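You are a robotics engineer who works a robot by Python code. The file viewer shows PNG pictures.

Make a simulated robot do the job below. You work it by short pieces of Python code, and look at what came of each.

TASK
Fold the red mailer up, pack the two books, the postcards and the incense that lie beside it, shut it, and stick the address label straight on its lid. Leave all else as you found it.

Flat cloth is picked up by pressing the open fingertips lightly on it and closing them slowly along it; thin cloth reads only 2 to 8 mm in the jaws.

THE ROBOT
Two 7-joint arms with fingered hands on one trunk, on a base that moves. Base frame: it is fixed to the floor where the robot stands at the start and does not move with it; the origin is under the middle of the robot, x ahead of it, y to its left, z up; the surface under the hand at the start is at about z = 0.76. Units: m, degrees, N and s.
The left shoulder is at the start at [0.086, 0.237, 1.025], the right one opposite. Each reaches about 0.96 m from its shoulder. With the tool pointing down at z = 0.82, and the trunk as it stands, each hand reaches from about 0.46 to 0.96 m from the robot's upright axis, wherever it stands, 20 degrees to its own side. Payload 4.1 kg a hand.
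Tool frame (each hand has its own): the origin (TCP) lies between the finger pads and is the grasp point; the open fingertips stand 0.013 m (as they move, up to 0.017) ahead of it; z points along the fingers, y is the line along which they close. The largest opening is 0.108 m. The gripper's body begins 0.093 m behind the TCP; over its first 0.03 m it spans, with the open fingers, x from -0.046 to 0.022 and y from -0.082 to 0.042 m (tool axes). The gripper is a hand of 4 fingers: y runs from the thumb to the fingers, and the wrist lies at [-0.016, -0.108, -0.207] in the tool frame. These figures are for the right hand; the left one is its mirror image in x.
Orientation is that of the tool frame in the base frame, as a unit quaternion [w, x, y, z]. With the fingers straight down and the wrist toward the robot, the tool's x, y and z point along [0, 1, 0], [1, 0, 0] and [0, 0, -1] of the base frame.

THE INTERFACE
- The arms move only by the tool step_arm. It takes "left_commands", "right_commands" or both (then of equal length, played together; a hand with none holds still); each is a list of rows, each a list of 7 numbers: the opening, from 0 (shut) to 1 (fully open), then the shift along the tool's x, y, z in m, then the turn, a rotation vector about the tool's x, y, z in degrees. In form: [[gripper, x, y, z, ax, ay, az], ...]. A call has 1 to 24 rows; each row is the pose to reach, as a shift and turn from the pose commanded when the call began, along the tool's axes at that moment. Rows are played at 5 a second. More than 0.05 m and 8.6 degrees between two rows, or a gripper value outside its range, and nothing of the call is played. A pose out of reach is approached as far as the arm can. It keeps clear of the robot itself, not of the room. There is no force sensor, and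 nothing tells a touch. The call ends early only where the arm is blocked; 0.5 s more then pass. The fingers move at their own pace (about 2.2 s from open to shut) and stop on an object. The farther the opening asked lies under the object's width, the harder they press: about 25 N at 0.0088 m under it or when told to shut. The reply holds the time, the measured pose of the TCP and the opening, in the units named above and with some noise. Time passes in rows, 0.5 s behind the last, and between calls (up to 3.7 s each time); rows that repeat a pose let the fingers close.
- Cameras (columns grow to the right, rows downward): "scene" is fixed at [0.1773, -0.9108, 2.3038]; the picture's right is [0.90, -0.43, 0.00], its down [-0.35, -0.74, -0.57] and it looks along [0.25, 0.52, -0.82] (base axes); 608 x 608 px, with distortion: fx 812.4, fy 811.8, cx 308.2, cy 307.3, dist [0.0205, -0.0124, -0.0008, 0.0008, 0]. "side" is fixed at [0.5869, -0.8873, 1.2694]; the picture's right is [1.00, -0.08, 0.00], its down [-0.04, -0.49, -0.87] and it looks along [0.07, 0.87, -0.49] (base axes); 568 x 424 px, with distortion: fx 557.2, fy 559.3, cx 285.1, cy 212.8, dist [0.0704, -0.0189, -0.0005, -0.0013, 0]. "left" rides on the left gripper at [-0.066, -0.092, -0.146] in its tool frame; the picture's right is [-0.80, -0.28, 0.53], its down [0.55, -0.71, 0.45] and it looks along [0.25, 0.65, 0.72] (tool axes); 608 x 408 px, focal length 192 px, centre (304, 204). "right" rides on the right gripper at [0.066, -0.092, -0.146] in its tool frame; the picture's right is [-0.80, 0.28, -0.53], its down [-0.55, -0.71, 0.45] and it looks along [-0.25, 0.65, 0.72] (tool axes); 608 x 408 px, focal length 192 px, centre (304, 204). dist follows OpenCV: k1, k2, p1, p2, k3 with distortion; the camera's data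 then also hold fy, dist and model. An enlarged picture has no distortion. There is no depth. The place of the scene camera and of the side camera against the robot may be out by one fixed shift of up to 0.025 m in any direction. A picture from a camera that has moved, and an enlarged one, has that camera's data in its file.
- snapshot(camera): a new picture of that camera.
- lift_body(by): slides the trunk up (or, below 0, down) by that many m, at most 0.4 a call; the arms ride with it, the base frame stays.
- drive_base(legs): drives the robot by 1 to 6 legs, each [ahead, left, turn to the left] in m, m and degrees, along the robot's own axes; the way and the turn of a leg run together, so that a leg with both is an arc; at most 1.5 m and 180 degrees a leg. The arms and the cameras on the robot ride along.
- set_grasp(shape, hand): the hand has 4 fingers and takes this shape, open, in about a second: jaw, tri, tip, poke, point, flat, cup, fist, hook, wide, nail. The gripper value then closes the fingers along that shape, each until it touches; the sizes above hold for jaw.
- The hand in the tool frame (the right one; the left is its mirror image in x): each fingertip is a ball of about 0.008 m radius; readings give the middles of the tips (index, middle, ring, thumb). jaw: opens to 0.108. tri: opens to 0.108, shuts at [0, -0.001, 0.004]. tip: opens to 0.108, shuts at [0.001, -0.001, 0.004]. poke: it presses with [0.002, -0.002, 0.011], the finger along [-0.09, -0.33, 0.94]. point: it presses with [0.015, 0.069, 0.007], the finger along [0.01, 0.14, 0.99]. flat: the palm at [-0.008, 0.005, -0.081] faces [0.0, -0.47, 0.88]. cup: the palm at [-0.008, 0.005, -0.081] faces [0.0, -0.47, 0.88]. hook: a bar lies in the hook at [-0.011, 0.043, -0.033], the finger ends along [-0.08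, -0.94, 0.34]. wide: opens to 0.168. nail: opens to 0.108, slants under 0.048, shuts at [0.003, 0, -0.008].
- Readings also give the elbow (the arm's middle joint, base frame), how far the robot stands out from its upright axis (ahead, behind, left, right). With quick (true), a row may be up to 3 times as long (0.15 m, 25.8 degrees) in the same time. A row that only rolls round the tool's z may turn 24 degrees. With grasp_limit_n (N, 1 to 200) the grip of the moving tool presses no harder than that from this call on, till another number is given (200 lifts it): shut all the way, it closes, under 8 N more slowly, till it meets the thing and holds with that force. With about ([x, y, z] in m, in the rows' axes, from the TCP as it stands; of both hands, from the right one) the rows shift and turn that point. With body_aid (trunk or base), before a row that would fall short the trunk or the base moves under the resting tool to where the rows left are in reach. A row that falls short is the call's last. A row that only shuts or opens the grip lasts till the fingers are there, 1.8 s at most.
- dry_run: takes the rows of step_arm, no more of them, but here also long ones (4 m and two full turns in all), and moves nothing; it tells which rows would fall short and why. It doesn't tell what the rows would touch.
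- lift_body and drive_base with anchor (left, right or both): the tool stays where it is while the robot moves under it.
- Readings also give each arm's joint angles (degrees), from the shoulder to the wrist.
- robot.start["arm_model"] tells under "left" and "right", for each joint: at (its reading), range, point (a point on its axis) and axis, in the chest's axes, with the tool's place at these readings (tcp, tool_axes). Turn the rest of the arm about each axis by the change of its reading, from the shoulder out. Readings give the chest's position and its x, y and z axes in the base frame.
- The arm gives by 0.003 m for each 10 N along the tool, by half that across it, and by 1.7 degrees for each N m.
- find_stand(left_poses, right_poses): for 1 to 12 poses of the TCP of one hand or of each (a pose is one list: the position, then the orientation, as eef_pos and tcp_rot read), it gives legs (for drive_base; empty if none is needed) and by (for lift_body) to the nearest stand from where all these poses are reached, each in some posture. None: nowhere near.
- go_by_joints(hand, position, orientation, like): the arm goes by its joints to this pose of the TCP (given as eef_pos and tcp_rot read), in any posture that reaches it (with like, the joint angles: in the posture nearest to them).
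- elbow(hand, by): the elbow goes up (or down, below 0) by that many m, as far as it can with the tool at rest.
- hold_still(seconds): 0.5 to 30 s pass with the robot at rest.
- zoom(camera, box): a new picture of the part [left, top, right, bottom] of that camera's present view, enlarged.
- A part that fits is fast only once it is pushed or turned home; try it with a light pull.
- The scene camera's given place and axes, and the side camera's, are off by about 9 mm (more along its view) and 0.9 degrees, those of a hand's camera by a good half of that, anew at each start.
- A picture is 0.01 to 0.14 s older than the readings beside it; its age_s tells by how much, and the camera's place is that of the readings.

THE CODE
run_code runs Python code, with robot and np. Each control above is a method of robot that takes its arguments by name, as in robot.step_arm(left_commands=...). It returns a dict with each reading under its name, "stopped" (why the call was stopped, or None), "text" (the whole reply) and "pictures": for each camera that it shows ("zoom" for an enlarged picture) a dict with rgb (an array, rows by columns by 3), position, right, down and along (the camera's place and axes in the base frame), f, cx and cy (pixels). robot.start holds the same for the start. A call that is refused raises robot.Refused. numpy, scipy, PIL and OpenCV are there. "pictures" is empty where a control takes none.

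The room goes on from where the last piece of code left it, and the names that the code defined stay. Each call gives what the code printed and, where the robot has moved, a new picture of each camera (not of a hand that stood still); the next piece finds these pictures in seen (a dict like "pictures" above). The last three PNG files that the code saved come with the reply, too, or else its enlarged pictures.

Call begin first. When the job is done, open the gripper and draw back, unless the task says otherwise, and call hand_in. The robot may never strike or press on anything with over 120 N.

Request:
begin()

```text
The code runs in /workdir/runs/start0.
time_s: 0.0
left_eef_pos: [0.6054, 0.3538, 0.956]
left_tcp_rot: [0.0, 0.707, 0.707, -0.001]
left_grip_width: 0.1077
left_shape: jaw
left_fingertips: [[-0.0096, 0.0606, 0.0035], [0.0097, 0.0616, 0.0035], [0.0283, 0.062, 0.0003], [0.0081, -0.0604, 0.0021]]
left_joint angles: [46.1, 67.2, -15.2, 123.6, 64.5, -98.9, 49.4]
left_elbow: [0.2875, 0.5596, 0.9629]
right_eef_pos: [0.5693, -0.1671, 1.0099]
right_tcp_rot: [-0.001, 0.707, 0.707, -0.001]
right_grip_width: 0.1077
right_shape: jaw
right_fingertips: [[0.0089, 0.0607, 0.0037], [-0.0105, 0.0626, 0.004], [-0.028, 0.0613, 0.0003], [-0.0067, -0.0616, 0.0026]]
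right_joint angles: [81.1, 61.3, -39.2, 109.9, -107.7, 101.7, -121.1]
right_elbow: [0.3799, -0.4801, 1.0903]
trunk travel left (down, up): [-0.525, 0.415]
robot x, y, heading: [0.0011, 0.0028, 0.2]
stands out: [0.688, 0.289, 0.641, 0.56]
chest position: [0.005, 0.001, 1.0184]
chest axes: [[1.0, 0.0, -0.004], [0.0, 1.0, -0.0006], [0.004, 0.0006, 1.0]]
at 0 s; pictures: scene, right, left, side
```

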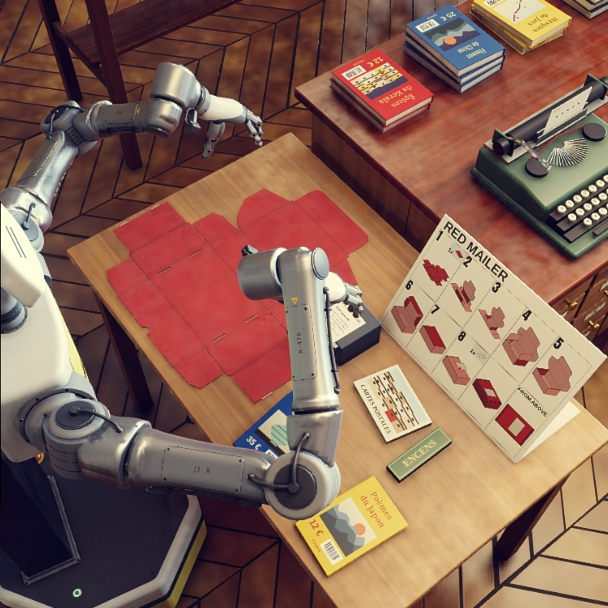

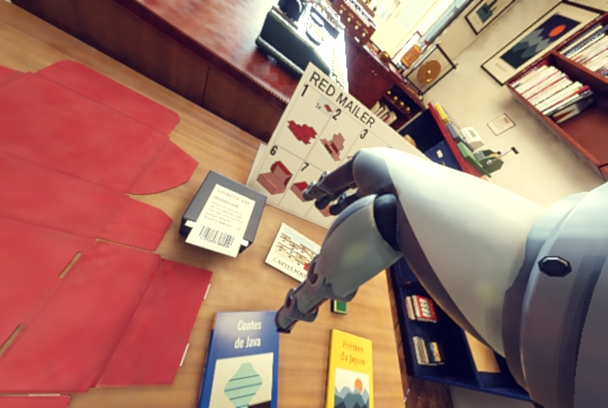

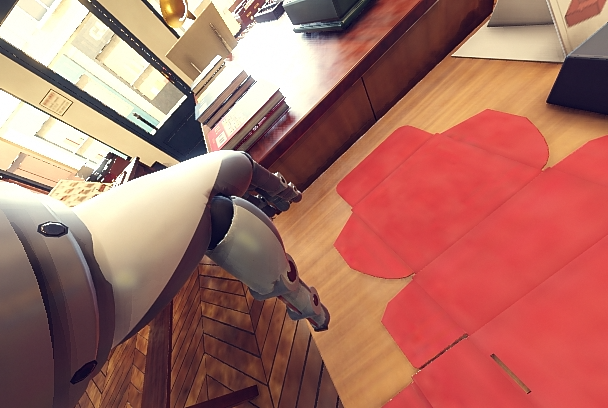

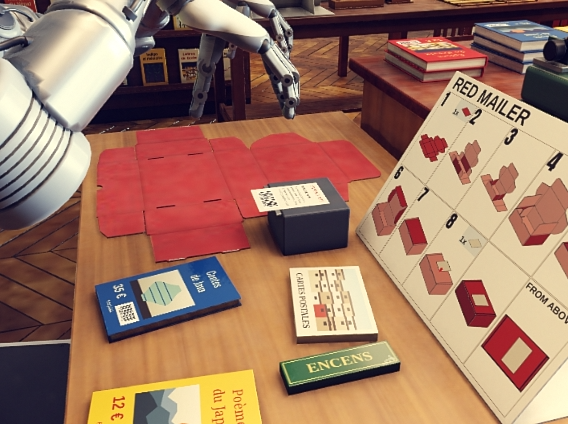

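```python
import numpy as np
from PIL import Image
print(robot.start.keys())
for k,v in robot.start['pictures'].items(): print(k,{a:b for a,b in v.items() if a!='rgb'})
r=robot.zoom(camera='scene',box=[380,205,608,470])
r=robot.zoom(camera='side',box=[350,60,568,260])
r=robot.zoom(camera='side',box=[350,200,568,424])
print(r['text'])
```

```text
dict_keys(['stopped', 'text', 'time_s', 'left_eef_pos', 'left_tcp_rot', 'left_grip_width', 'left_shape', 'left_fingertips', 'left_joint angles', 'left_elbow', 'right_eef_pos', 'right_tcp_rot', 'right_grip_width', 'right_shape', 'right_fingertips', 'right_joint angles', 'right_elbow', 'trunk travel left (down, up)', 'robot x, y, heading', 'stands out', 'chest position', 'chest axes', 'pictures', 'arm_model'])
scene {'position': array([ 0.1773, -0.9108,  2.3038]), 'right': array([ 0.9024, -0.4309,  0.    ]), 'down': array([-0.3533, -0.7399, -0.5725]), 'along': array([ 0.2467,  0.5167, -0.8199]), 'f': 812.4, 'cx': 308.2, 'cy': 307.3, 'fy': 811.8, 'dist': array([ 0.0205, -0.0124, -0.0008,  0.0008,  0.    ]), 'model': 'radial', 'age_s': 0.082}
right {'position': array([ 0.4768, -0.1024,  1.1579]), 'right': array([ 0.2839, -0.7971,  0.5329]), 'down': array([-0.7063, -0.5497, -0.4461]), 'along': array([ 0.6485, -0.2498, -0.719 ]), 'f': 192.1, 'cx': 304.0, 'cy': 204.0, 'age_s': 0.028}
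left {'position': array([0.5141, 0.2874, 1.1018]), 'right': array([-0.2824, -0.7978, -0.5327]), 'down': array([-0.7062,  0.5488, -0.4473]), 'along': array([ 0.6492,  0.2499, -0.7184]), 'f': 192.1, 'cx': 304.0, 'cy': 204.0, 'age_s': 0.02}
side {'position': array([ 0.5869, -0.8873,  1.2694]), 'right': array([ 0.997 , -0.0775,  0.    ]), 'down': array([-0.038 , -0.4882, -0.8719]), 'along': array([ 0.0676,  0.8693, -0.4896]), 'f': 557.2, 'cx': 285.1, 'cy': 212.8, 'fy': 559.3, 'dist': array([ 0.0704, -0.0189, -0.0005, -0.0013,  0.    ]), 'model': 'radial', 'age_s': 0.067}
1.90 times; it has an f, cx and cy of its own
at 0 s; pictures: 002_zoom.png, 003_zoom.png, 004_zoom.png
```

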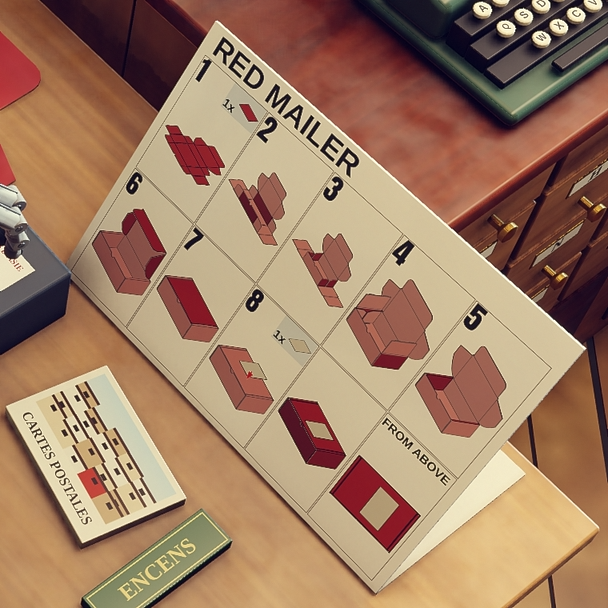

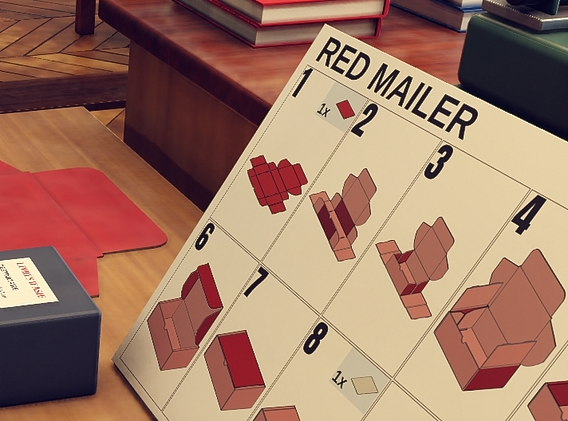

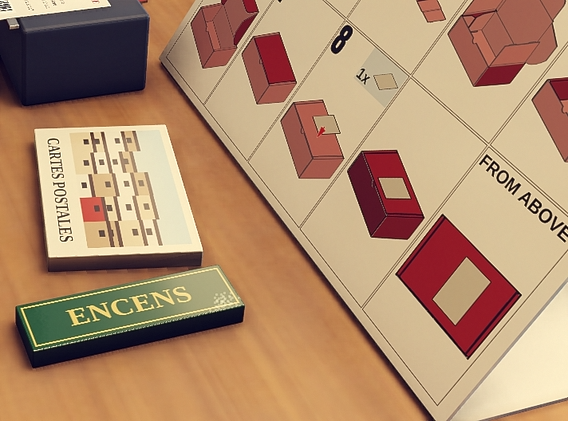

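```python
import cv2, time
def zoomimg(cam,box):
    r=robot.zoom(camera=cam,box=box); return r['pictures']['zoom']
def save(img,name): Image.fromarray(img).save(name)
tiles=[]
boxes=[[410,245,470,305],[435,265,495,325],[460,290,520,350],[490,315,550,375],[523,345,583,405],[378,285,438,345],[402,310,462,370],[428,340,488,400],[457,363,517,423]]
for b in boxes:
    z=zoomimg('scene',b); tiles.append(cv2.resize(z['rgb'],(480,480),interpolation=cv2.INTER_CUBIC))
save(np.vstack([np.hstack(tiles[0:2]),np.hstack(tiles[2:4])]),'a.png')
save(np.vstack([np.hstack(tiles[4:6]),np.hstack(tiles[6:8])]),'b.png')
```

```text
at 0 s; pictures: a.png, b.png
```

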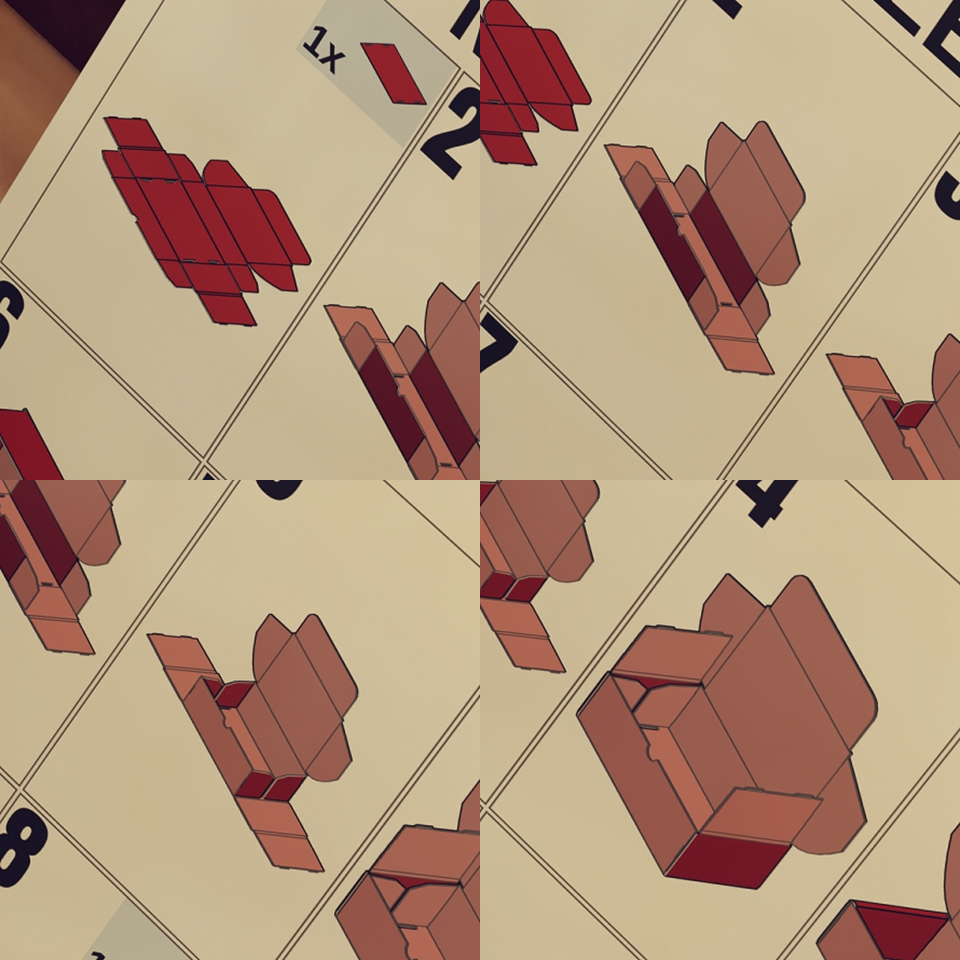

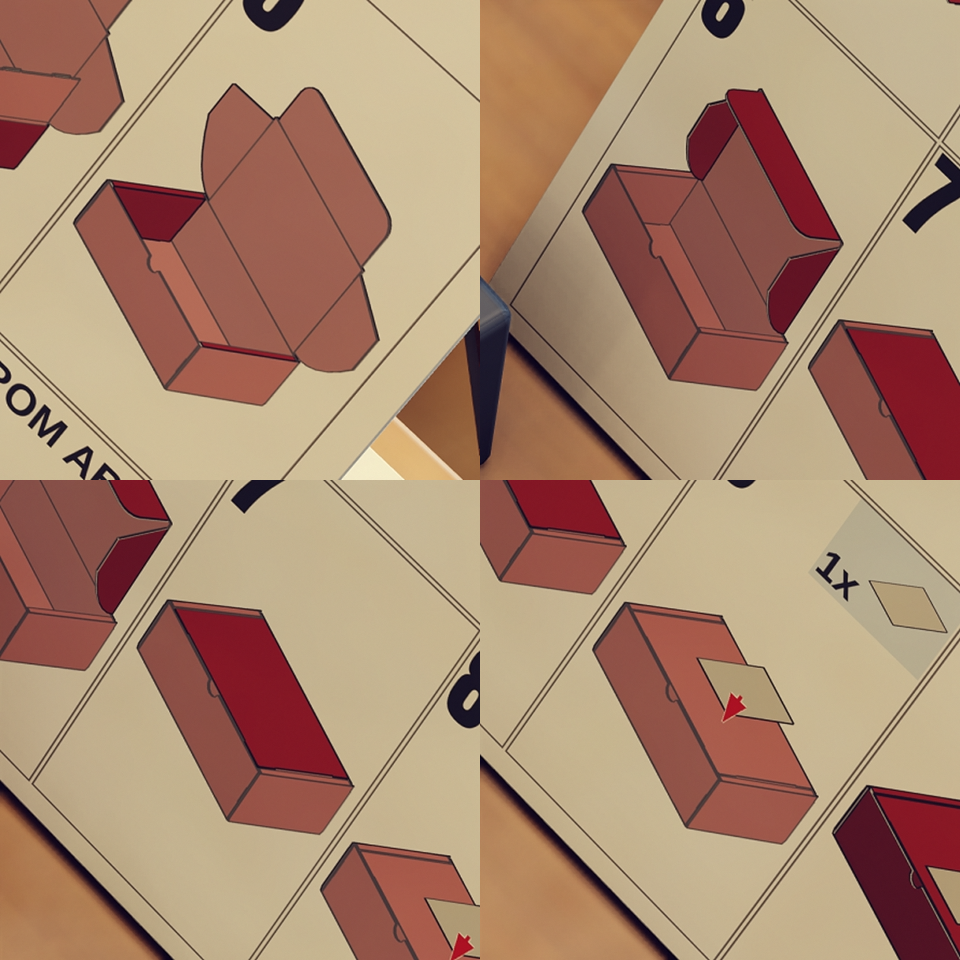

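```python
from scipy.spatial.transform import Rotation as Rot, Slerp
print(robot.start['arm_model'])
z=zoomimg('side',[80,110,400,280]); save(cv2.resize(z['rgb'],None,fx=2,fy=2,interpolation=cv2.INTER_CUBIC),'a.png')
z=zoomimg('scene',[90,160,390,460]); save(cv2.resize(z['rgb'],None,fx=1.6,fy=1.6,interpolation=cv2.INTER_CUBIC),'b.png')
z=zoomimg('scene',[470,370,580,480]); save(z['rgb'],'c.png')
print({a:b for a,b in z.items() if a!='rgb'})
```

```text
{'left': {'at': [46.09, 67.15, -15.2, 123.65, 64.52, -98.87, 49.36], 'range': [[-66.0, 170.0], [-23.0, 147.0], [-147.0, 147.0], [2.0, 144.0], [-164.0, 164.0], [-115.0, 115.0], [-172.0, 172.0]], 'point': [[0.0659, 0.1651, 0.0007], [0.0816, 0.2367, 0.0071], [0.1349, 0.3359, -0.0156], [0.2849, 0.557, -0.0532], [0.3555, 0.4948, 0.0042], [0.4888, 0.369, 0.1494], [0.5222, 0.3691, 0.1056]], 'axis': [[0.0012, -0.9552, -0.296], [0.6907, -0.2133, 0.6909], [-0.4642, -0.8634, 0.1976], [0.354, -0.3853, -0.8522], [-0.4186, 0.7495, -0.5128], [-0.6027, -0.6517, -0.4605], [-0.6067, -0.0006, 0.7949]], 'slides': [False, False, False, False, False, False, False], 'tcp': [0.5983, 0.353, -0.0569], 'tool_axes': [[-0.0007, 1.0, 0.0002], [1.0, 0.0007, 0.0061], [0.0061, 0.0002, -1.0]]}, 'right': {'at': [81.1, 61.33, -39.21, 109.91, -107.67, 101.67, -121.06], 'range': [[-66.0, 170.0], [-23.0, 147.0], [-147.0, 147.0], [2.0, 144.0], [-164.0, 164.0], [-115.0, 115.0], [-172.0, 172.0]], 'point': [[0.0659, -0.1662, 0.0005], [0.0874, -0.2344, 0.0181], [0.1687, -0.3146, 0.0298], [0.3761, -0.4816, 0.0741], [0.4324, -0.4068, 0.1323], [0.4506, -0.1849, 0.2035], [0.4839, -0.1849, 0.1598]], 'axis': [[-0.0012, -0.9555, 0.295], [-0.1509, -0.2914, -0.9446], [0.7086, -0.6982, 0.1022], [-0.4387, -0.3224, 0.8388], [0.2784, 0.8387, 0.468], [-0.6809, 0.516, -0.5197], [0.6071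, 0.0008, -0.7946]], 'slides': [False, False, False, False, False, False, False], 'tcp': [0.5601, -0.1685, -0.0027], 'tool_axes': [[-0.0004, 1.0, 0.0006], [1.0, 0.0004, 0.0066], [0.0066, 0.0006, -1.0]]}}
{'position': array([ 0.1773, -0.9108,  2.3038]), 'right': array([ 0.9024, -0.4309,  0.    ]), 'down': array([-0.3533, -0.7399, -0.5725]), 'along': array([ 0.2467,  0.5167, -0.8199]), 'f': 4491.3, 'cx': -891.5, 'cy': -346.3, 'age_s': 0.082}
at 0 s; pictures: a.png, b.png, c.png
```

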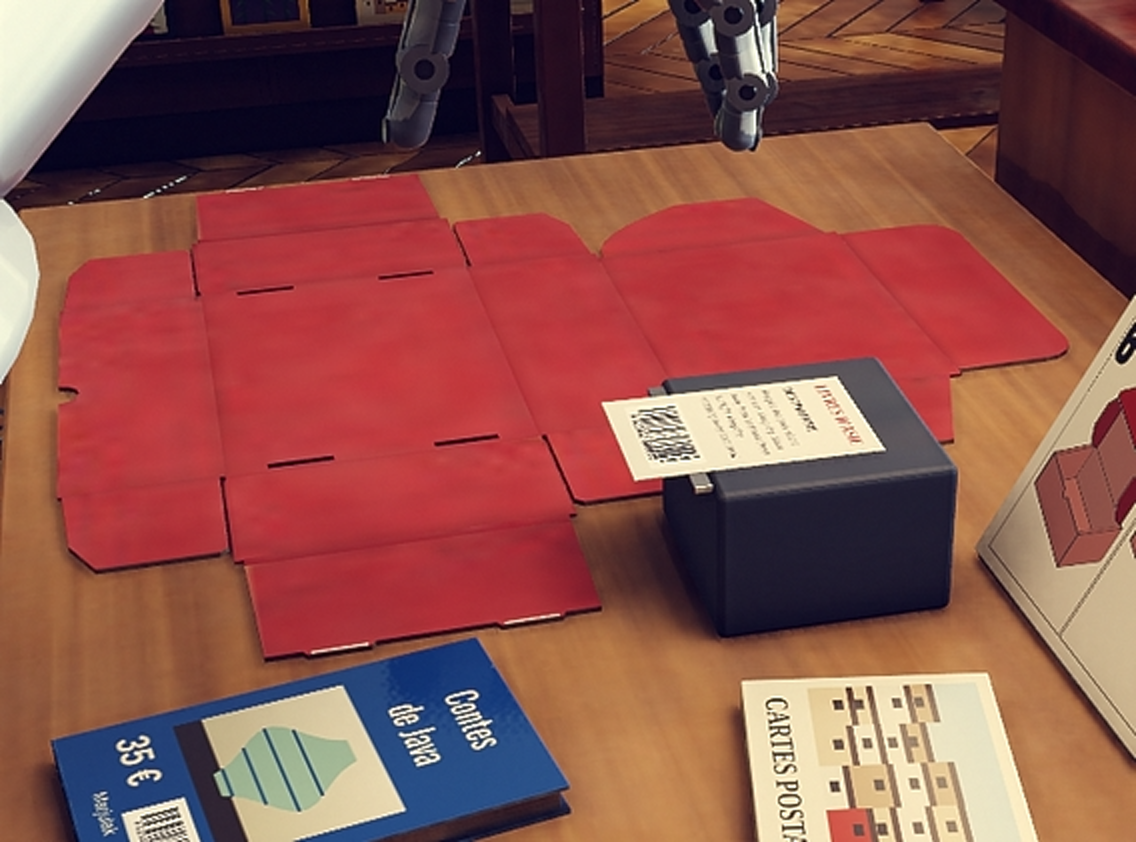

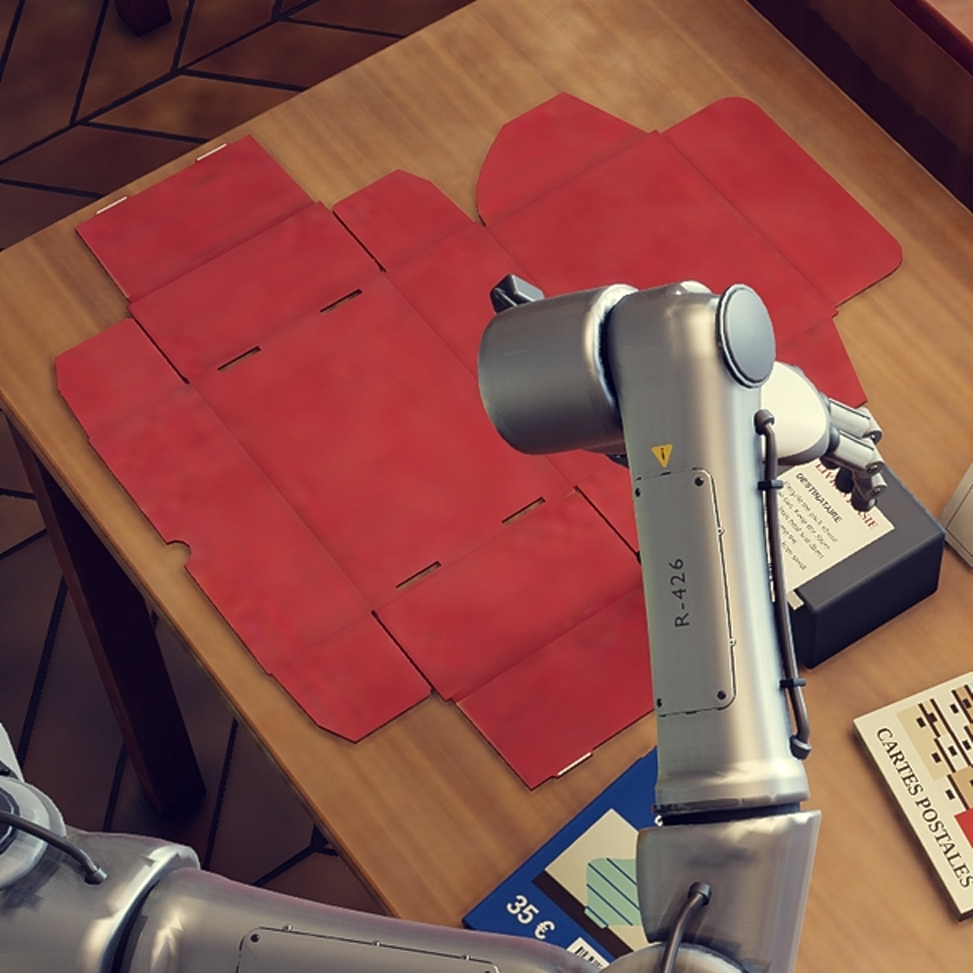

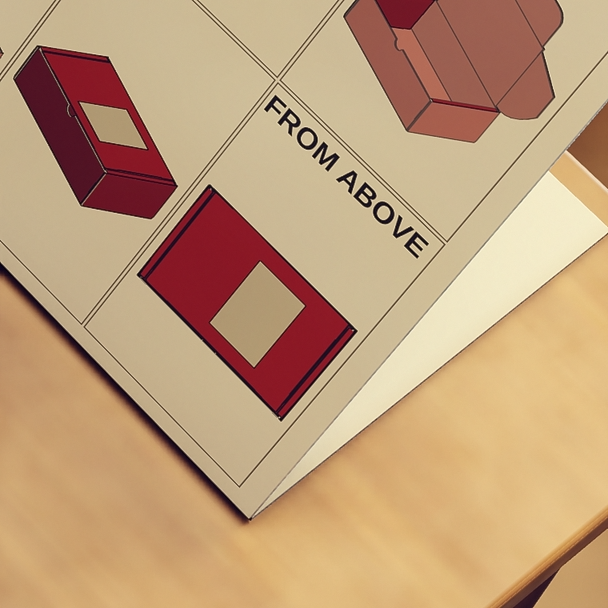

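```python
lib = r'''
import numpy as np, cv2
from PIL import Image, ImageDraw
from scipy.spatial.transform import Rotation as Rot, Slerp
np.set_printoptions(precision=4,suppress=True,linewidth=160)
def save(img,name): Image.fromarray(np.ascontiguousarray(img)).save(name)
def q2R(q): return Rot.from_quat([q[1],q[2],q[3],q[0]]).as_matrix()
def R2q(R):
    q=Rot.from_matrix(R).as_quat(); return [q[3],q[0],q[1],q[2]]
def camR(c):
    R=np.array([c['right'],c['down'],c['along']],float).T
    u,s,vt=np.linalg.svd(R); return u@vt
def proj(c,P):
    P=np.asarray(P,float); q=(P-np.array(c['position']))@camR(c)
    x=q[...,0]/q[...,2]; y=q[...,1]/q[...,2]
    if c.get('dist') is not None:
        k1,k2,p1,p2,k3=c['dist']; r2=x*x+y*y; g=1+k1*r2+k2*r2**2+k3*r2**3
        x,y=x*g+2*p1*x*y+p2*(r2+2*x*x), y*g+p1*(r2+2*y*y)+2*p2*x*y
    return np.stack([c['f']*x+c['cx'],c.get('fy',c['f'])*y+c['cy']],-1)
def ray(c,uv):
    x=(uv[0]-c['cx'])/c['f']; y=(uv[1]-c['cy'])/c.get('fy',c['f'])
    if c.get('dist') is not None:
        k1,k2,p1,p2,k3=c['dist']; x0,y0=x,y
        for i in range(10):
            r2=x*x+y*y; g=1+k1*r2+k2*r2**2+k3*r2**3
            x,y=(x0-2*p1*x*y-p2*(r2+2*x*x))/g,(y0-p1*(r2+2*y*y)-2*p2*x*y)/g
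    d=camR(c)@np.array([x,y,1.]); return np.array(c['position'],float),d/np.linalg.norm(d)
def onz(c,uv,z):
    o,d=ray(c,uv); return o+d*(z-o[2])/d[2]
def onplane(c,uv,p,n):
    o,d=ray(c,uv); n=np.array(n,float); return o+d*((np.array(p)-o)@n)/(d@n)
def tri(*obs):
    A=np.zeros((3,3)); b=np.zeros(3); rs=[]
    for c,uv in obs:
        o,d=ray(c,uv); M=np.eye(3)-np.outer(d,d); A+=M; b+=M@o; rs.append((o,M))
    p=np.linalg.solve(A,b); return p,[round(float(np.linalg.norm(M@(p-o))),4) for o,M in rs]
def topview(c,x0,x1,y0,y1,z,res=0.0007,grid=0.05):
    # picture: up = +x, left = +y
    H=int(round((x1-x0)/res)); W=int(round((y1-y0)/res))
    X=x1-np.arange(H)*res; Y=y1-np.arange(W)*res
    P=np.stack(np.broadcast_arrays(X[:,None],Y[None,:],z),-1)
    uv=proj(c,P).astype(np.float32)
    dep=(P-np.array(c['position']))@np.array(c['along']); uv[dep<0.01]=-10
    im=cv2.remap(c['rgb'],uv[...,0]-PIXOFF,uv[...,1]-PIXOFF,cv2.INTER_CUBIC)
    if grid:
        ov=im.copy()
        for x in np.arange(np.ceil(x0/grid)*grid,x1,grid):
            r=int(round((x1-x)/res)); cv2.line(ov,(0,r),(W,r),(0,255,255),1)
        for y in np.arange(np.ceil(y0/grid)*grid,y1,grid):
            r=int(round((y1-y)/res)); cv2.line(ov,(r,0),(r,H),(0,255,255),1)
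        im=cv2.addWeighted(im,0.75,ov,0.25,0)
        for x in np.arange(np.ceil(x0/grid)*grid,x1,grid):
            r=int(round((x1-x)/res)); cv2.putText(im,'%.2f'%x,(2,r-2),0,0.4,(255,255,255),1)
        for y in np.arange(np.ceil(y0/grid)*grid,y1,grid):
            r=int(round((y1-y)/res)); cv2.putText(im,'%.2f'%y,(r+2,12),0,0.4,(255,255,255),1)
    return im
PIXOFF=0.5
def unit(v): v=np.array(v,float); return v/np.linalg.norm(v)
def Rx(a): return Rot.from_euler('x',a,degrees=True).as_matrix()
def Ry(a): return Rot.from_euler('y',a,degrees=True).as_matrix()
def Rz(a): return Rot.from_euler('z',a,degrees=True).as_matrix()
RD=np.array([[0,1,0],[1,0,0],[0,0,-1.]]).T
def Rzy(z,y):
    z=unit(z); y=np.array(y,float); y=unit(y-z*(y@z)); return np.array([np.cross(y,z),y,z]).T
'''
open('lib.py','w').write(lib); exec(lib)
S={}
def upd(r):
    for k,v in r.items():
        if k not in('pictures',): S[k]=v
    return r
upd(robot.start)
CMD={h:[np.array(S[h+'_eef_pos']),q2R(S[h+'_tcp_rot']),1.0] for h in('left','right')}
for h in CMD: CMD[h][1]=RD.copy()
print(CMD)
r=robot.dry_run(right_commands=[[1,-0.25,-0.1,-0.1,0,0,0]])
print(r)
c=robot.start['pictures']['scene']
save(topview(c,0.2,1.0,-0.75,0.45,0.76,0.001),'a.png')
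```

```text
{'left': [array([0.6054, 0.3538, 0.956 ]), array([[ 0.,  1.,  0.],
       [ 1.,  0.,  0.],
       [ 0.,  0., -1.]]), 1.0], 'right': [array([ 0.5693, -0.1671,  1.0099]), array([[ 0.,  1.,  0.],
       [ 1.,  0.,  0.],
       [ 0.,  0., -1.]]), 1.0]}
{'stopped': None, 'text': 'every row is in reach\nright fingertips at the last pose, as now bent (base frame): [[0.528, -0.409, 1.107], [0.529, -0.428, 1.107], [0.529, -0.446, 1.111], [0.406, -0.425, 1.11]]', 'every row is in reach': '', 'right fingertips at the last pose, as now bent (base frame)': [[0.528, -0.409, 1.107], [0.529, -0.428, 1.107], [0.529, -0.446, 1.111], [0.406, -0.425, 1.11]], 'pictures': {}}
at 0 s; pictures: scene, side, a.png
```

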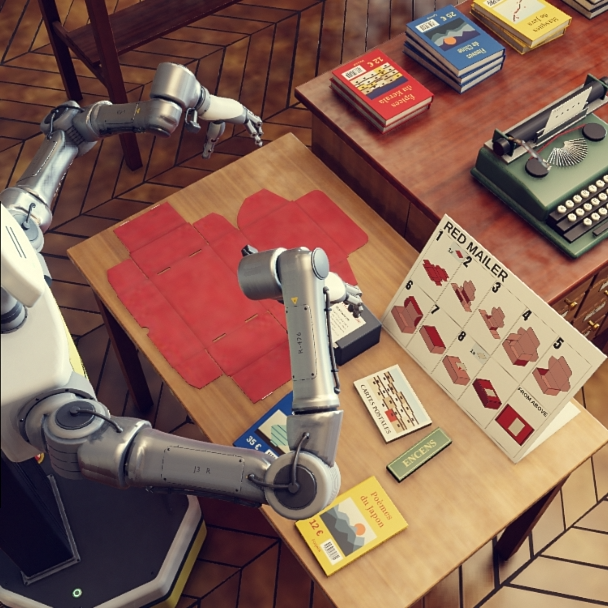

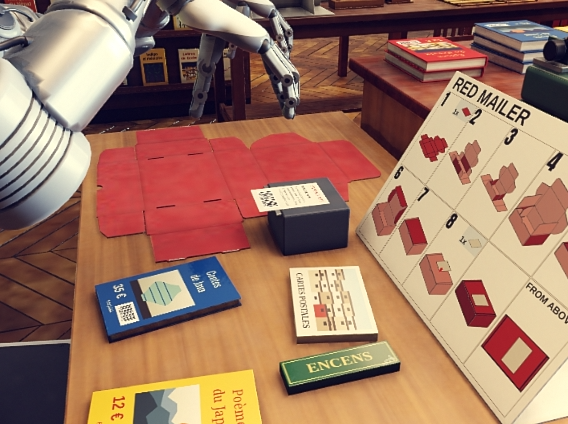

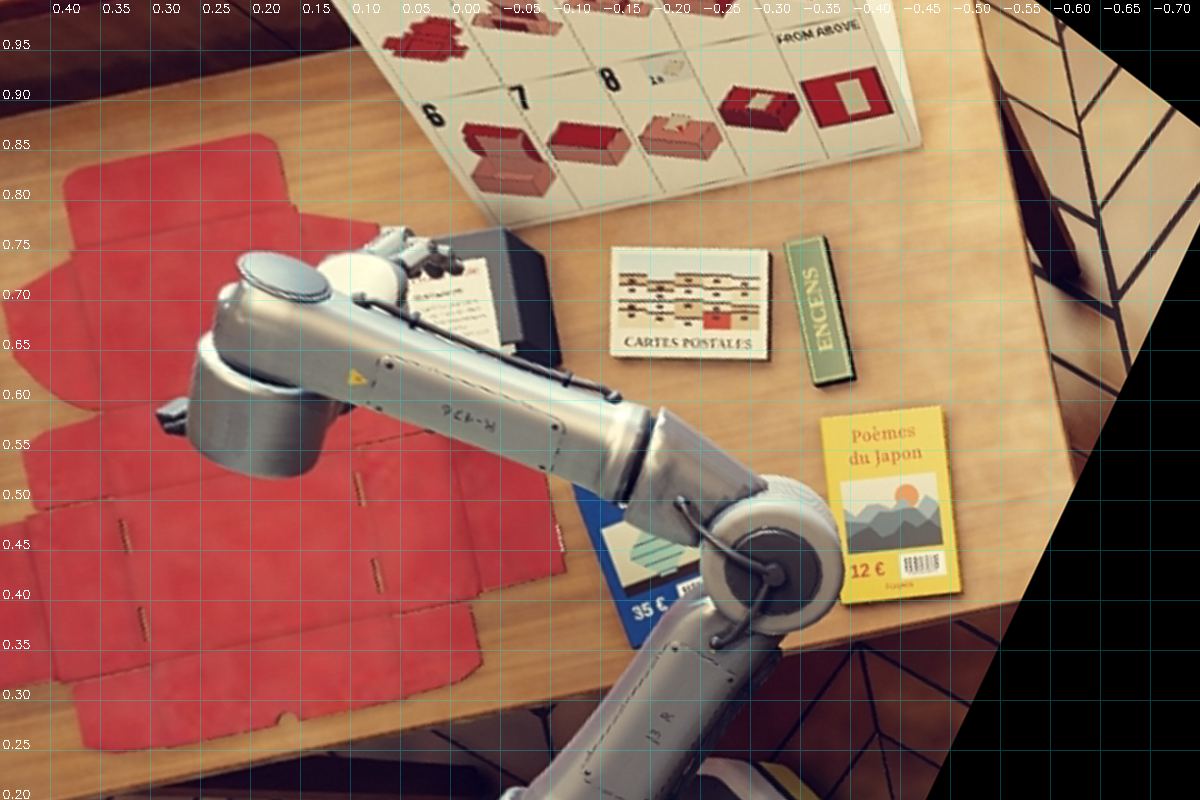

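```python
lib2 = r'''
def meas(h): return np.array(S[h+'_eef_pos']),q2R(S[h+'_tcp_rot'])
def sync(h=None):
    for k in ([h] if h else ['left','right']):
        p,R=meas(k); CMD[k][0]=p; CMD[k][1]=R
def ang(Ra,Rb): return np.degrees(Rot.from_matrix(Ra.T@Rb).magnitude())
def interp(a,b,t):
    p=a[0]+(b[0]-a[0])*t
    R=a[1]@Rot.from_rotvec(Rot.from_matrix(a[1].T@b[1]).as_rotvec()*t).as_matrix()
    return [p,R,a[2]+(b[2]-a[2])*t]
def fill(h,w,prev):
    p=prev[0] if w[0] is None else np.array(w[0],float)
    R=prev[1] if len(w)<2 or w[1] is None else w[1]
    g=prev[2] if len(w)<3 or w[2] is None else w[2]
    return [p,R,g]
def plan(L=None,R=None,v=0.03,w=7.0,hold=0):
    ways={h:x for h,x in(('left',L),('right',R)) if x is not None}
    n=max(len(x) for x in ways.values())
    cur={h:list(CMD[h]) for h in ways}; out={h:[] for h in ways}
    for i in range(n):
        nxt={h:(fill(h,ways[h][i],cur[h]) if i<len(ways[h]) else cur[h]) for h in ways}
        k=max(1,*[int(np.ceil(max(np.linalg.norm(nxt[h][0]-cur[h][0])/v,ang(cur[h][1],nxt[h][1])/w)-1e-6)) for h in ways])
        for j in range(1,k+1):
            for h in ways: out[h].append(interp(cur[h],nxt[h],j/k))
        cur=nxt
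    for j in range(hold):
        for h in ways: out[h].append(cur[h])
    return out
def torows(h,ps):
    p0,R0,_=CMD[h]
    return [[float(np.clip(g,0,1))]+[float(x) for x in R0.T@(p-p0)]+[float(x) for x in np.degrees(Rot.from_matrix(R0.T@R).as_rotvec())] for p,R,g in ps]
def report(hs=('left','right')):
    for h in hs:
        p,R=meas(h); print(' ',h,'p',p,'err mm',np.round((p-CMD[h][0])*1000,1),'rot err %.1f'%ang(R,CMD[h][1]),'w',S[h+'_grip_width'],'q',S[h+'_joint angles'])
PICS={}
def mv(L=None,R=None,v=0.03,w=7.0,hold=0,quiet=False,**kw):
    out=plan(L,R,v,w,hold); n=len(next(iter(out.values())))
    for i in range(0,n,24):
        args={h+'_commands':torows(h,out[h][i:i+24]) for h in out}
        r=upd(robot.step_arm(**args,**kw)); PICS.update(r['pictures'])
        for h in out: CMD[h]=list(out[h][min(i+24,n)-1])
        if r['stopped']:
            print('STOPPED:',r['stopped']); report(out.keys()); 
            for h in out: sync(h)
            return False
    if not quiet: report(out.keys())
    return True
def dry(L=None,R=None):
    ways={h:x for h,x in(('left',L),('right',R)) if x is not None}; args={}
    for h in ways:
        cur=list(CMD[h]); ps=[]
        for x in ways[h]: cur=fill(h,x,cur); ps.append(cur)
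        args[h+'_commands']=torows(h,ps)
    r=robot.dry_run(**args); print(r['text']); return r
def snap(cam): return robot.snapshot(camera=cam)['pictures'][cam]
def zoomimg(cam,box): return robot.zoom(camera=cam,box=[float(x) for x in box])['pictures']['zoom']
'''
open('lib2.py','w').write(lib2); exec(lib2)
mv(R=[([0.50,-0.55,1.15],Rz(-30)@RD)])
print(S['text'])
```

```text
right p [ 0.5003 -0.5523  1.1528] err mm [ 0.3 -2.3  2.8] rot err 0.2 w 0.1077 q [74.6, 102.7, -32.3, 84.9, -97.3, 100.2, -149.1]
time_s: 3.4
left_eef_pos: [0.6053, 0.354, 0.9546]
left_tcp_rot: [-0.001, 0.707, 0.707, -0.001]
left_grip_width: 0.1077
left_shape: jaw
left_fingertips: [[-0.0096, 0.0606, 0.0035], [0.0097, 0.0616, 0.0035], [0.0283, 0.062, 0.0003], [0.0081, -0.0604, 0.0021]]
left_joint angles: [46.1, 67.1, -15.3, 123.5, 64.5, -98.8, 49.3]
left_elbow: [0.288, 0.5561, 0.9617]
right_eef_pos: [0.5003, -0.5523, 1.1528]
right_tcp_rot: [-0.001, 0.866, 0.499, 0.0]
right_grip_width: 0.1077
right_shape: jaw
right_fingertips: [[0.0089, 0.0607, 0.0037], [-0.0105, 0.0626, 0.004], [-0.028, 0.0613, 0.0003], [-0.0067, -0.0616, 0.0026]]
right_joint angles: [74.6, 102.7, -32.3, 84.9, -97.3, 100.2, -149.1]
right_elbow: [0.1378, -0.5926, 1.1577]
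right joints allow a turn about the tool's z of: [30.0, -20.0]
trunk travel left (down, up): [-0.525, 0.415]
robot x, y, heading: [0.0011, 0.0028, 0.2]
stands out: [0.688, 0.289, 0.64, 0.662]
chest position: [0.0027, -0.0009, 1.0183]
chest axes: [[1.0, 0.0, -0.003], [0.0, 1.0, 0.0004], [0.003, -0.0004, 1.0]]
at 3 s; pictures: scene, right, side
```

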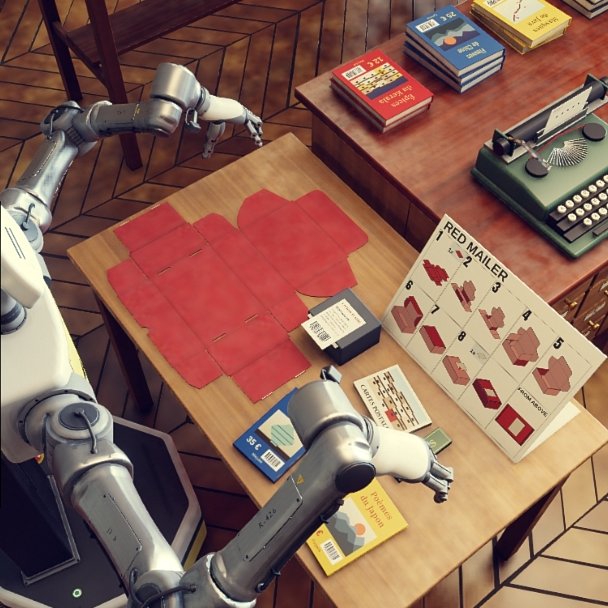

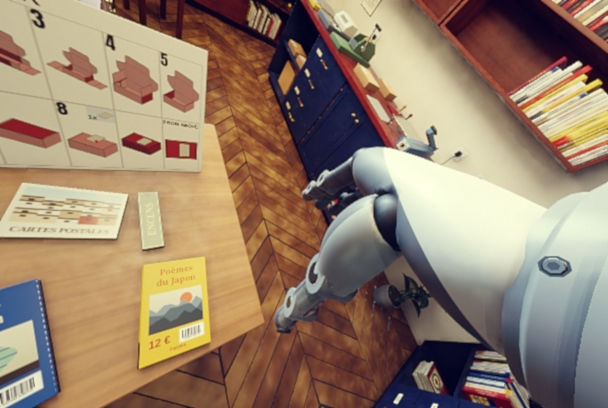

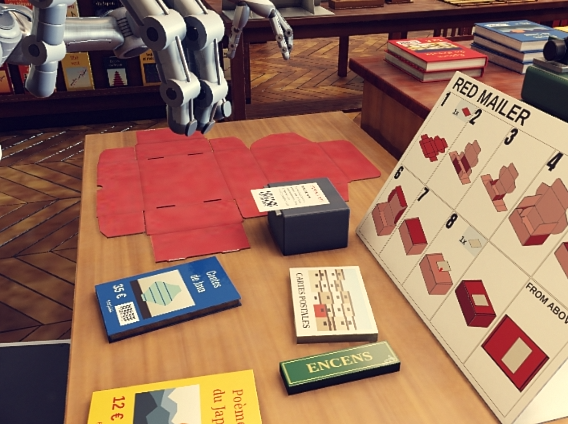

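```python
lib3=r'''
def mosaic(cam,box,zf=3.0):
    W,H={'scene':(608,608),'side':(568,424),'left':(608,408),'right':(608,408)}[cam]
    tw,th=W/zf,H/zf
    nx=int(np.ceil((box[2]-box[0])/(tw*0.96))); ny=int(np.ceil((box[3]-box[1])/(th*0.96)))
    xs=np.linspace(box[0],max(box[0],box[2]-tw),nx); ys=np.linspace(box[1],max(box[1],box[3]-th),ny)
    zs=[]
    for y in ys:
        for x in xs:
            x=min(x,W-tw); y=min(y,H-th)
            zs.append(zoomimg(cam,[x,y,x+tw,y+th]))
    z0=zs[0]; f=z0['f']
    # common pinhole picture
    offs=[(z0['cx']-z['cx']*f/z['f'],z0['cy']-z['cy']*f/z['f']) for z in zs]
    Wm=int(max(o[0]+z['rgb'].shape[1] for o,z in zip(offs,zs)))+1; Hm=int(max(o[1]+z['rgb'].shape[0] for o,z in zip(offs,zs)))+1
    im=np.zeros((Hm,Wm,3),np.uint8)
    for o,z in zip(offs,zs):
        s=f/z['f']; M=np.array([[s,0,o[0]+0.5*s-0.5],[0,s,o[1]+0.5*s-0.5]])
        wv=cv2.warpAffine(z['rgb'],M,(Wm,Hm),flags=cv2.INTER_CUBIC,borderMode=cv2.BORDER_REPLICATE)
        m=cv2.warpAffine(np.ones(z['rgb'].shape[:2],np.uint8),M,(Wm,Hm),flags=cv2.INTER_NEAREST)>0
        im[m]=wv[m]
    out=dict(z0); out['rgb']=im; out['cam']=cam
    if cam in('left','right'): out['tcp']=meas(cam)
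    return out
'''
open('lib3.py','w').write(lib3); exec(lib3)
t=time.time()
sc0=mosaic('scene',[50,120,610,590],3.0); print(sc0['rgb'].shape,time.time()-t)
sd0=mosaic('side',[60,100,568,424],3.0); print(sd0['rgb'].shape,time.time()-t)
save(topview(sc0,0.2,0.92,-0.2,0.56,0.76,0.0006),'a.png')
save(sd0['rgb'],'b.png')
```

```text
(1410, 1672, 3) 9.777294158935547
(965, 1514, 3) 16.114500045776367
at 3 s; pictures: a.png, b.png
```

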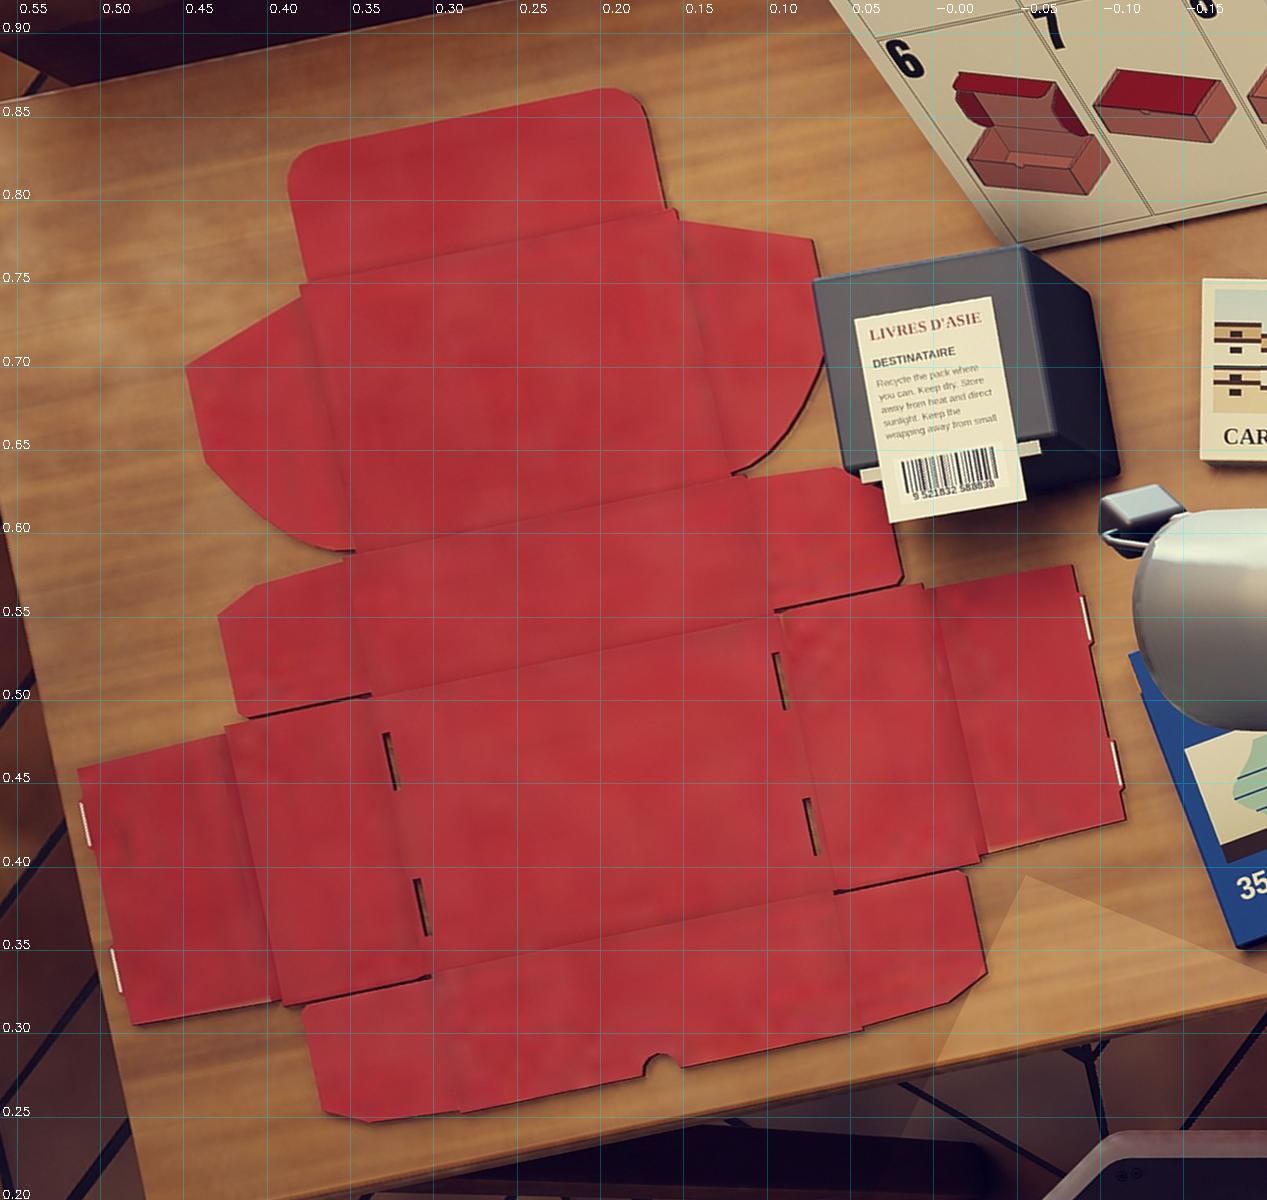

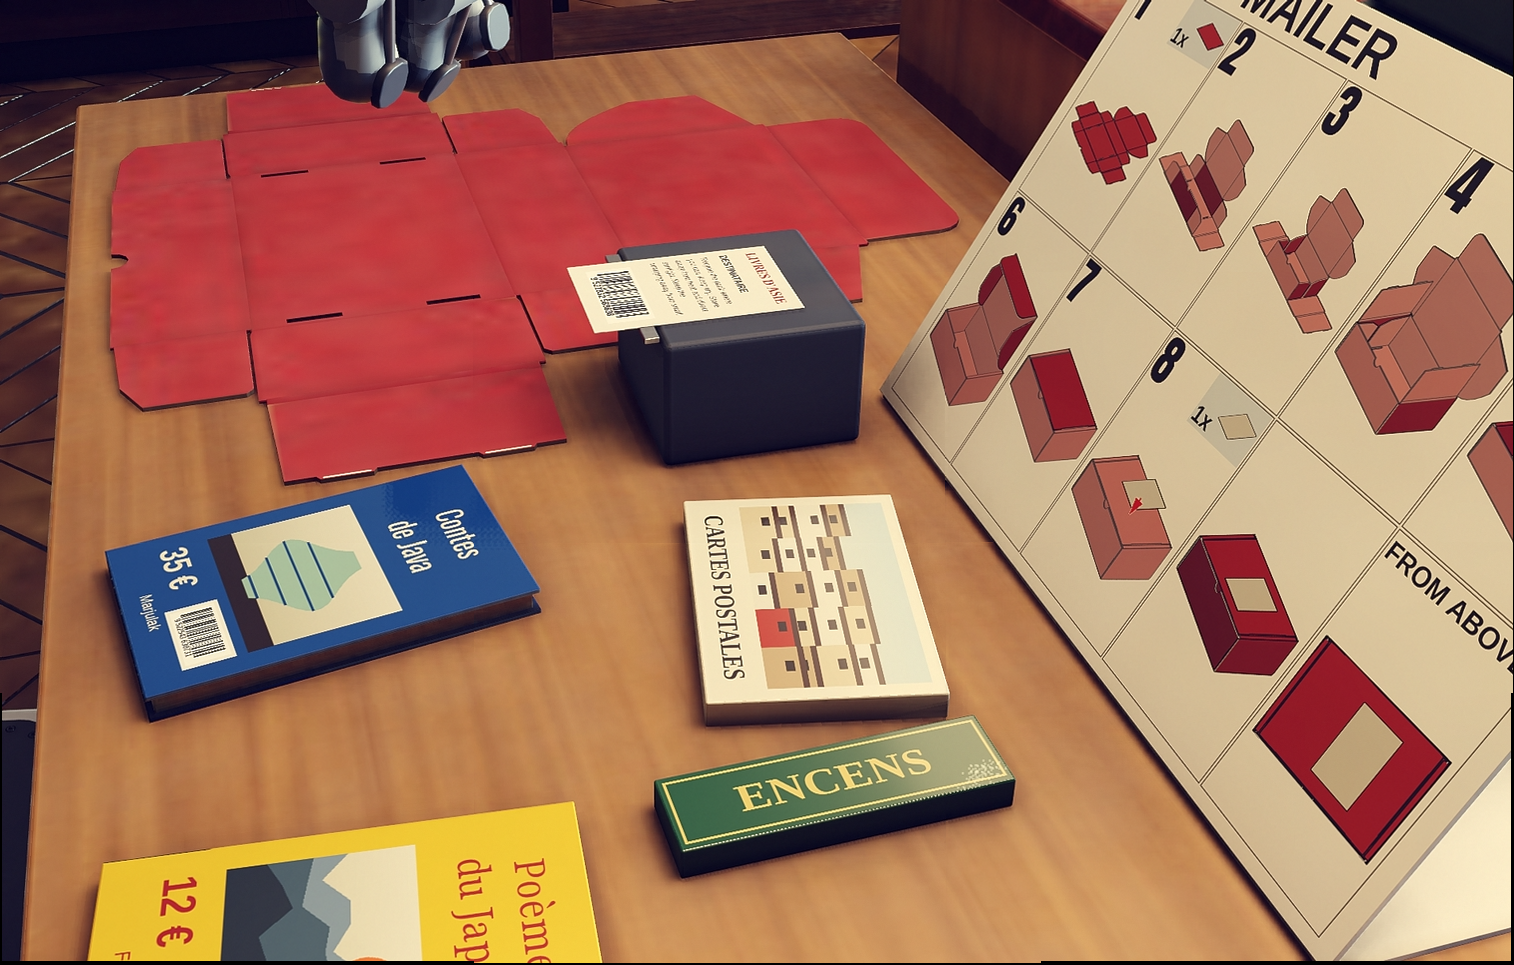

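```python
lib4=r'''
from scipy.optimize import least_squares
AM=robot.start['arm_model']
def _rod(a,t):
    K=np.array([[0,-a[2],a[1]],[a[2],0,-a[0]],[-a[1],a[0],0]]); return np.eye(3)+np.sin(t)*K+(1-np.cos(t))*K@K
_AM={h:dict(at=np.array(AM[h]['at']),ax=[unit(a) for a in AM[h]['axis']],pt=np.array(AM[h]['point']),tcp=np.array(AM[h]['tcp']),R=np.array(AM[h]['tool_axes']).T,rng=np.array(AM[h]['range'])) for h in AM}
def chest(): return np.array(S['chest position']),np.array(S['chest axes']).T
def fk(h,q,ch=None,full=False):
    m=_AM[h]; cp,cR=ch or chest(); R=cR.copy(); t=cp.copy(); pts=[]; axs=[]
    for i in range(7):
        pts.append(R@m['pt'][i]+t); axs.append(R@m['ax'][i])
        Ri=_rod(m['ax'][i],np.radians(q[i]-m['at'][i])); t=t+R@(m['pt'][i]-Ri@m['pt'][i]); R=R@Ri
    p=R@m['tcp']+t; Rt=R@m['R']
    return (p,Rt,np.array(pts),np.array(axs)) if full else (p,Rt)
def ik(h,p,R,q0,ch=None,it=80,center=0.0):
    m=_AM[h]; q=np.array(q0,float); lo,hi=m['rng'][:,0]+2,m['rng'][:,1]-2; mid=(lo+hi)/2; half=(hi-lo)/2
    for k in range(it):
        pp,RR,pts,axs=fk(h,q,ch,True)
        e=np.r_[p-pp,0.3*Rot.from_matrix(R@RR.T).as_rotvec()]
        J=np.vstack([np.cross(axs,pp-pts).T,0.3*axs.T])
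        if np.linalg.norm(e)<2e-4 and (center==0 or k>it*0.6): break
        act=np.ones(7)
        for rep in range(3):
            Ja=J*act; Ji=Ja.T@np.linalg.inv(Ja@Ja.T+1e-4*np.eye(6)); dq=np.degrees(Ji@e)
            if center and k<it*0.6: dq=dq-center*((np.eye(7)-Ji@Ja)@(act*((q-mid)/half)**5*100/half))*30
            bad=((q<=lo)&(dq<0))|((q>=hi)&(dq>0))
            if not bad.any(): break
            act[bad]=0
        s=np.abs(dq).max()
        if s>20: dq*=20/s
        q=np.clip(q+dq,lo,hi)
    pp,RR=fk(h,q,ch)
    return q,np.linalg.norm(p-pp),ang(R,RR)
def margin(h,q):
    m=_AM[h]['rng']; return float(np.min(np.minimum(q-m[:,0],m[:,1]-q)))
def iks(h,p,R,ch=None,n=16,seed=0):
    rs=np.random.RandomState(seed); m=_AM[h]['rng']; out=[]
    for i in range(n):
        q0=np.array([60,60,-20,100,0,0,0.])+rs.uniform(-1,1,7)*np.array([50,40,60,30,150,100,150])
        q,e,a=ik(h,np.array(p),R,q0,ch,center=1.0)
        if e<0.002 and a<1 and all(np.abs(q-o).max()>25 for o in out): out.append(q)
    out.sort(key=lambda q:-margin(h,q)); return out
def showiks(h,p,R,ch=None,n=16):
    o=iks(h,p,R,ch,n)
    for q in o: print(h,np.round(q),'margin %.0f'%margin(h,q),'elbow',np.round(fk(h,q,ch,True)[2][3],2))
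    if not o: print(h,'none')
    return o
def chest_at(x,y,hd,z=1.018): return np.array([x,y,z]),Rz(hd)
def gj(h,p,R,like=None):
    kw={} if like is None else {'like':[float(x) for x in like]}
    r=upd(robot.go_by_joints(hand=h,position=[float(x) for x in p],orientation=[float(x) for x in R2q(R)],**kw))
    if r['stopped']: print('STOPPED',r['stopped']); sync(h)
    else: CMD[h][0]=np.array(p,float); CMD[h][1]=R
    report([h]); return r
'''
open('lib4.py','w').write(lib4); exec(lib4)
for h in('left','right'):
    p,R=fk(h,S[h+'_joint angles']); print(p-meas(h)[0],ang(R,meas(h)[1]))
ch=chest_at(-0.17,0.09,11)
t=time.time()
showiks('left',[0.42,0.30,0.85],Rz(11)@RD,ch); showiks('right',[0.46,0.11,0.85],Rz(11)@RD,ch); print(time.time()-t)
p,R,pts,axs=fk('right',S['right_joint angles'],None,True)
print((pts-p)@R); print(axs@R)
```

```text
[-0.0038 -0.0018  0.0044] 0.25839333330127917
[-0.0059 -0.0018  0.0019] 0.36396800280089164
left [ 100.   54.  -91.  104. -111.   66. -101.] margin 40 elbow [0.15 0.57 1.16]
left [ 89.  55. -87. 125.  54. -76.  96.] margin 19 elbow [0.15 0.59 1.1 ]
right [ 100.   55.  -91.  104. -111.   66. -102.] margin 40 elbow [ 0.31 -0.24  1.16]
right [ 88.  56. -86. 124.  54. -76.  95.] margin 20 elbow [ 0.31 -0.26  1.1 ]
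right [  47.  -21.    5.  108.  -27. -113.    0.] margin 2 elbow [0.16 0.09 0.78]
0.9492583274841309
[[ 0.1213 -0.5629  0.1346]
 [ 0.0722 -0.5101  0.1194]
 [-0.0187 -0.4475  0.0879]
 [-0.2126 -0.2846 -0.0057]
 [-0.1856 -0.209  -0.0812]
 [-0.0163 -0.1081 -0.2069]
 [-0.0163 -0.0751 -0.163 ]]
[[-0.8262  0.4792 -0.2962]
 [-0.3821 -0.0903  0.9197]
 [-0.7913  0.5461 -0.2751]
 [-0.1993 -0.6557 -0.7283]
 [ 0.5054  0.5679 -0.6497]
 [ 0.8581 -0.4101  0.309 ]
 [ 0.0001  0.6019  0.7986]]
at 3 s; pictures: none, as the robot has not moved
```

```python
o=showiks('right',[0.15,-0.70,1.15],Rz(-120)@RD)
o2=showiks('right',[0.3,-0.65,1.15],Rz(-100)@RD)
```

```text
right [ 109.   43.   70.   94. -114.  -77.   -7.] margin 38 elbow [ 0.4  -0.38  1.21]
right [107.  42.  62. 116.  70.  77. 151.] margin 21 elbow [ 0.41 -0.38  1.21]
right [ 161.   34.   88.  106.    4.   41. -155.] margin 9 elbow [ 0.19 -0.27  1.42]
right [166.  35. 111. 110. 157. -42.  64.] margin 4 elbow [ 0.17 -0.27  1.43]
right [ 111.   26.   76.   94. -112.  -78.   -8.] margin 37 elbow [ 0.43 -0.27  1.21]
right [111.  24.  68. 117.  71.  78. 149.] margin 23 elbow [ 0.44 -0.26  1.21]
right [  41.  138.  -29.   91.  -87.  104. -101.] margin 9 elbow [-0.02 -0.51  1.27]
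right [  45.  139.  -30.  114.   99. -105.  102.] margin 8 elbow [-0.03 -0.51  1.27]
right [ 162.   29.  105.  106.    4.   41. -156.] margin 8 elbow [ 0.2  -0.23  1.42]
at 3 s; pictures: none, as the robot has not moved
```

```python
print(onz(sc0,proj(sc0,onz(robot.start['pictures']['scene'],(133,168),0)),0), onz(robot.start['pictures']['scene'],(75,100),0))
r=gj('right',[0.25,-0.68,1.15],Rz(-120)@RD,like=[109,43,70,94,-114,-77,-7])
```

```text
[0.5374 1.4389 0.    ] [0.4444 1.9201 0.    ]
Traceback (most recent call last):
  File "code9", line 3, in <module>
    r=gj('right',[0.25,-0.68,1.15],Rz(-120)@RD,like=[109,43,70,94,-114,-77,-7])
Refused: it found no way there; nothing moved
at 3 s; pictures: scene, side
```

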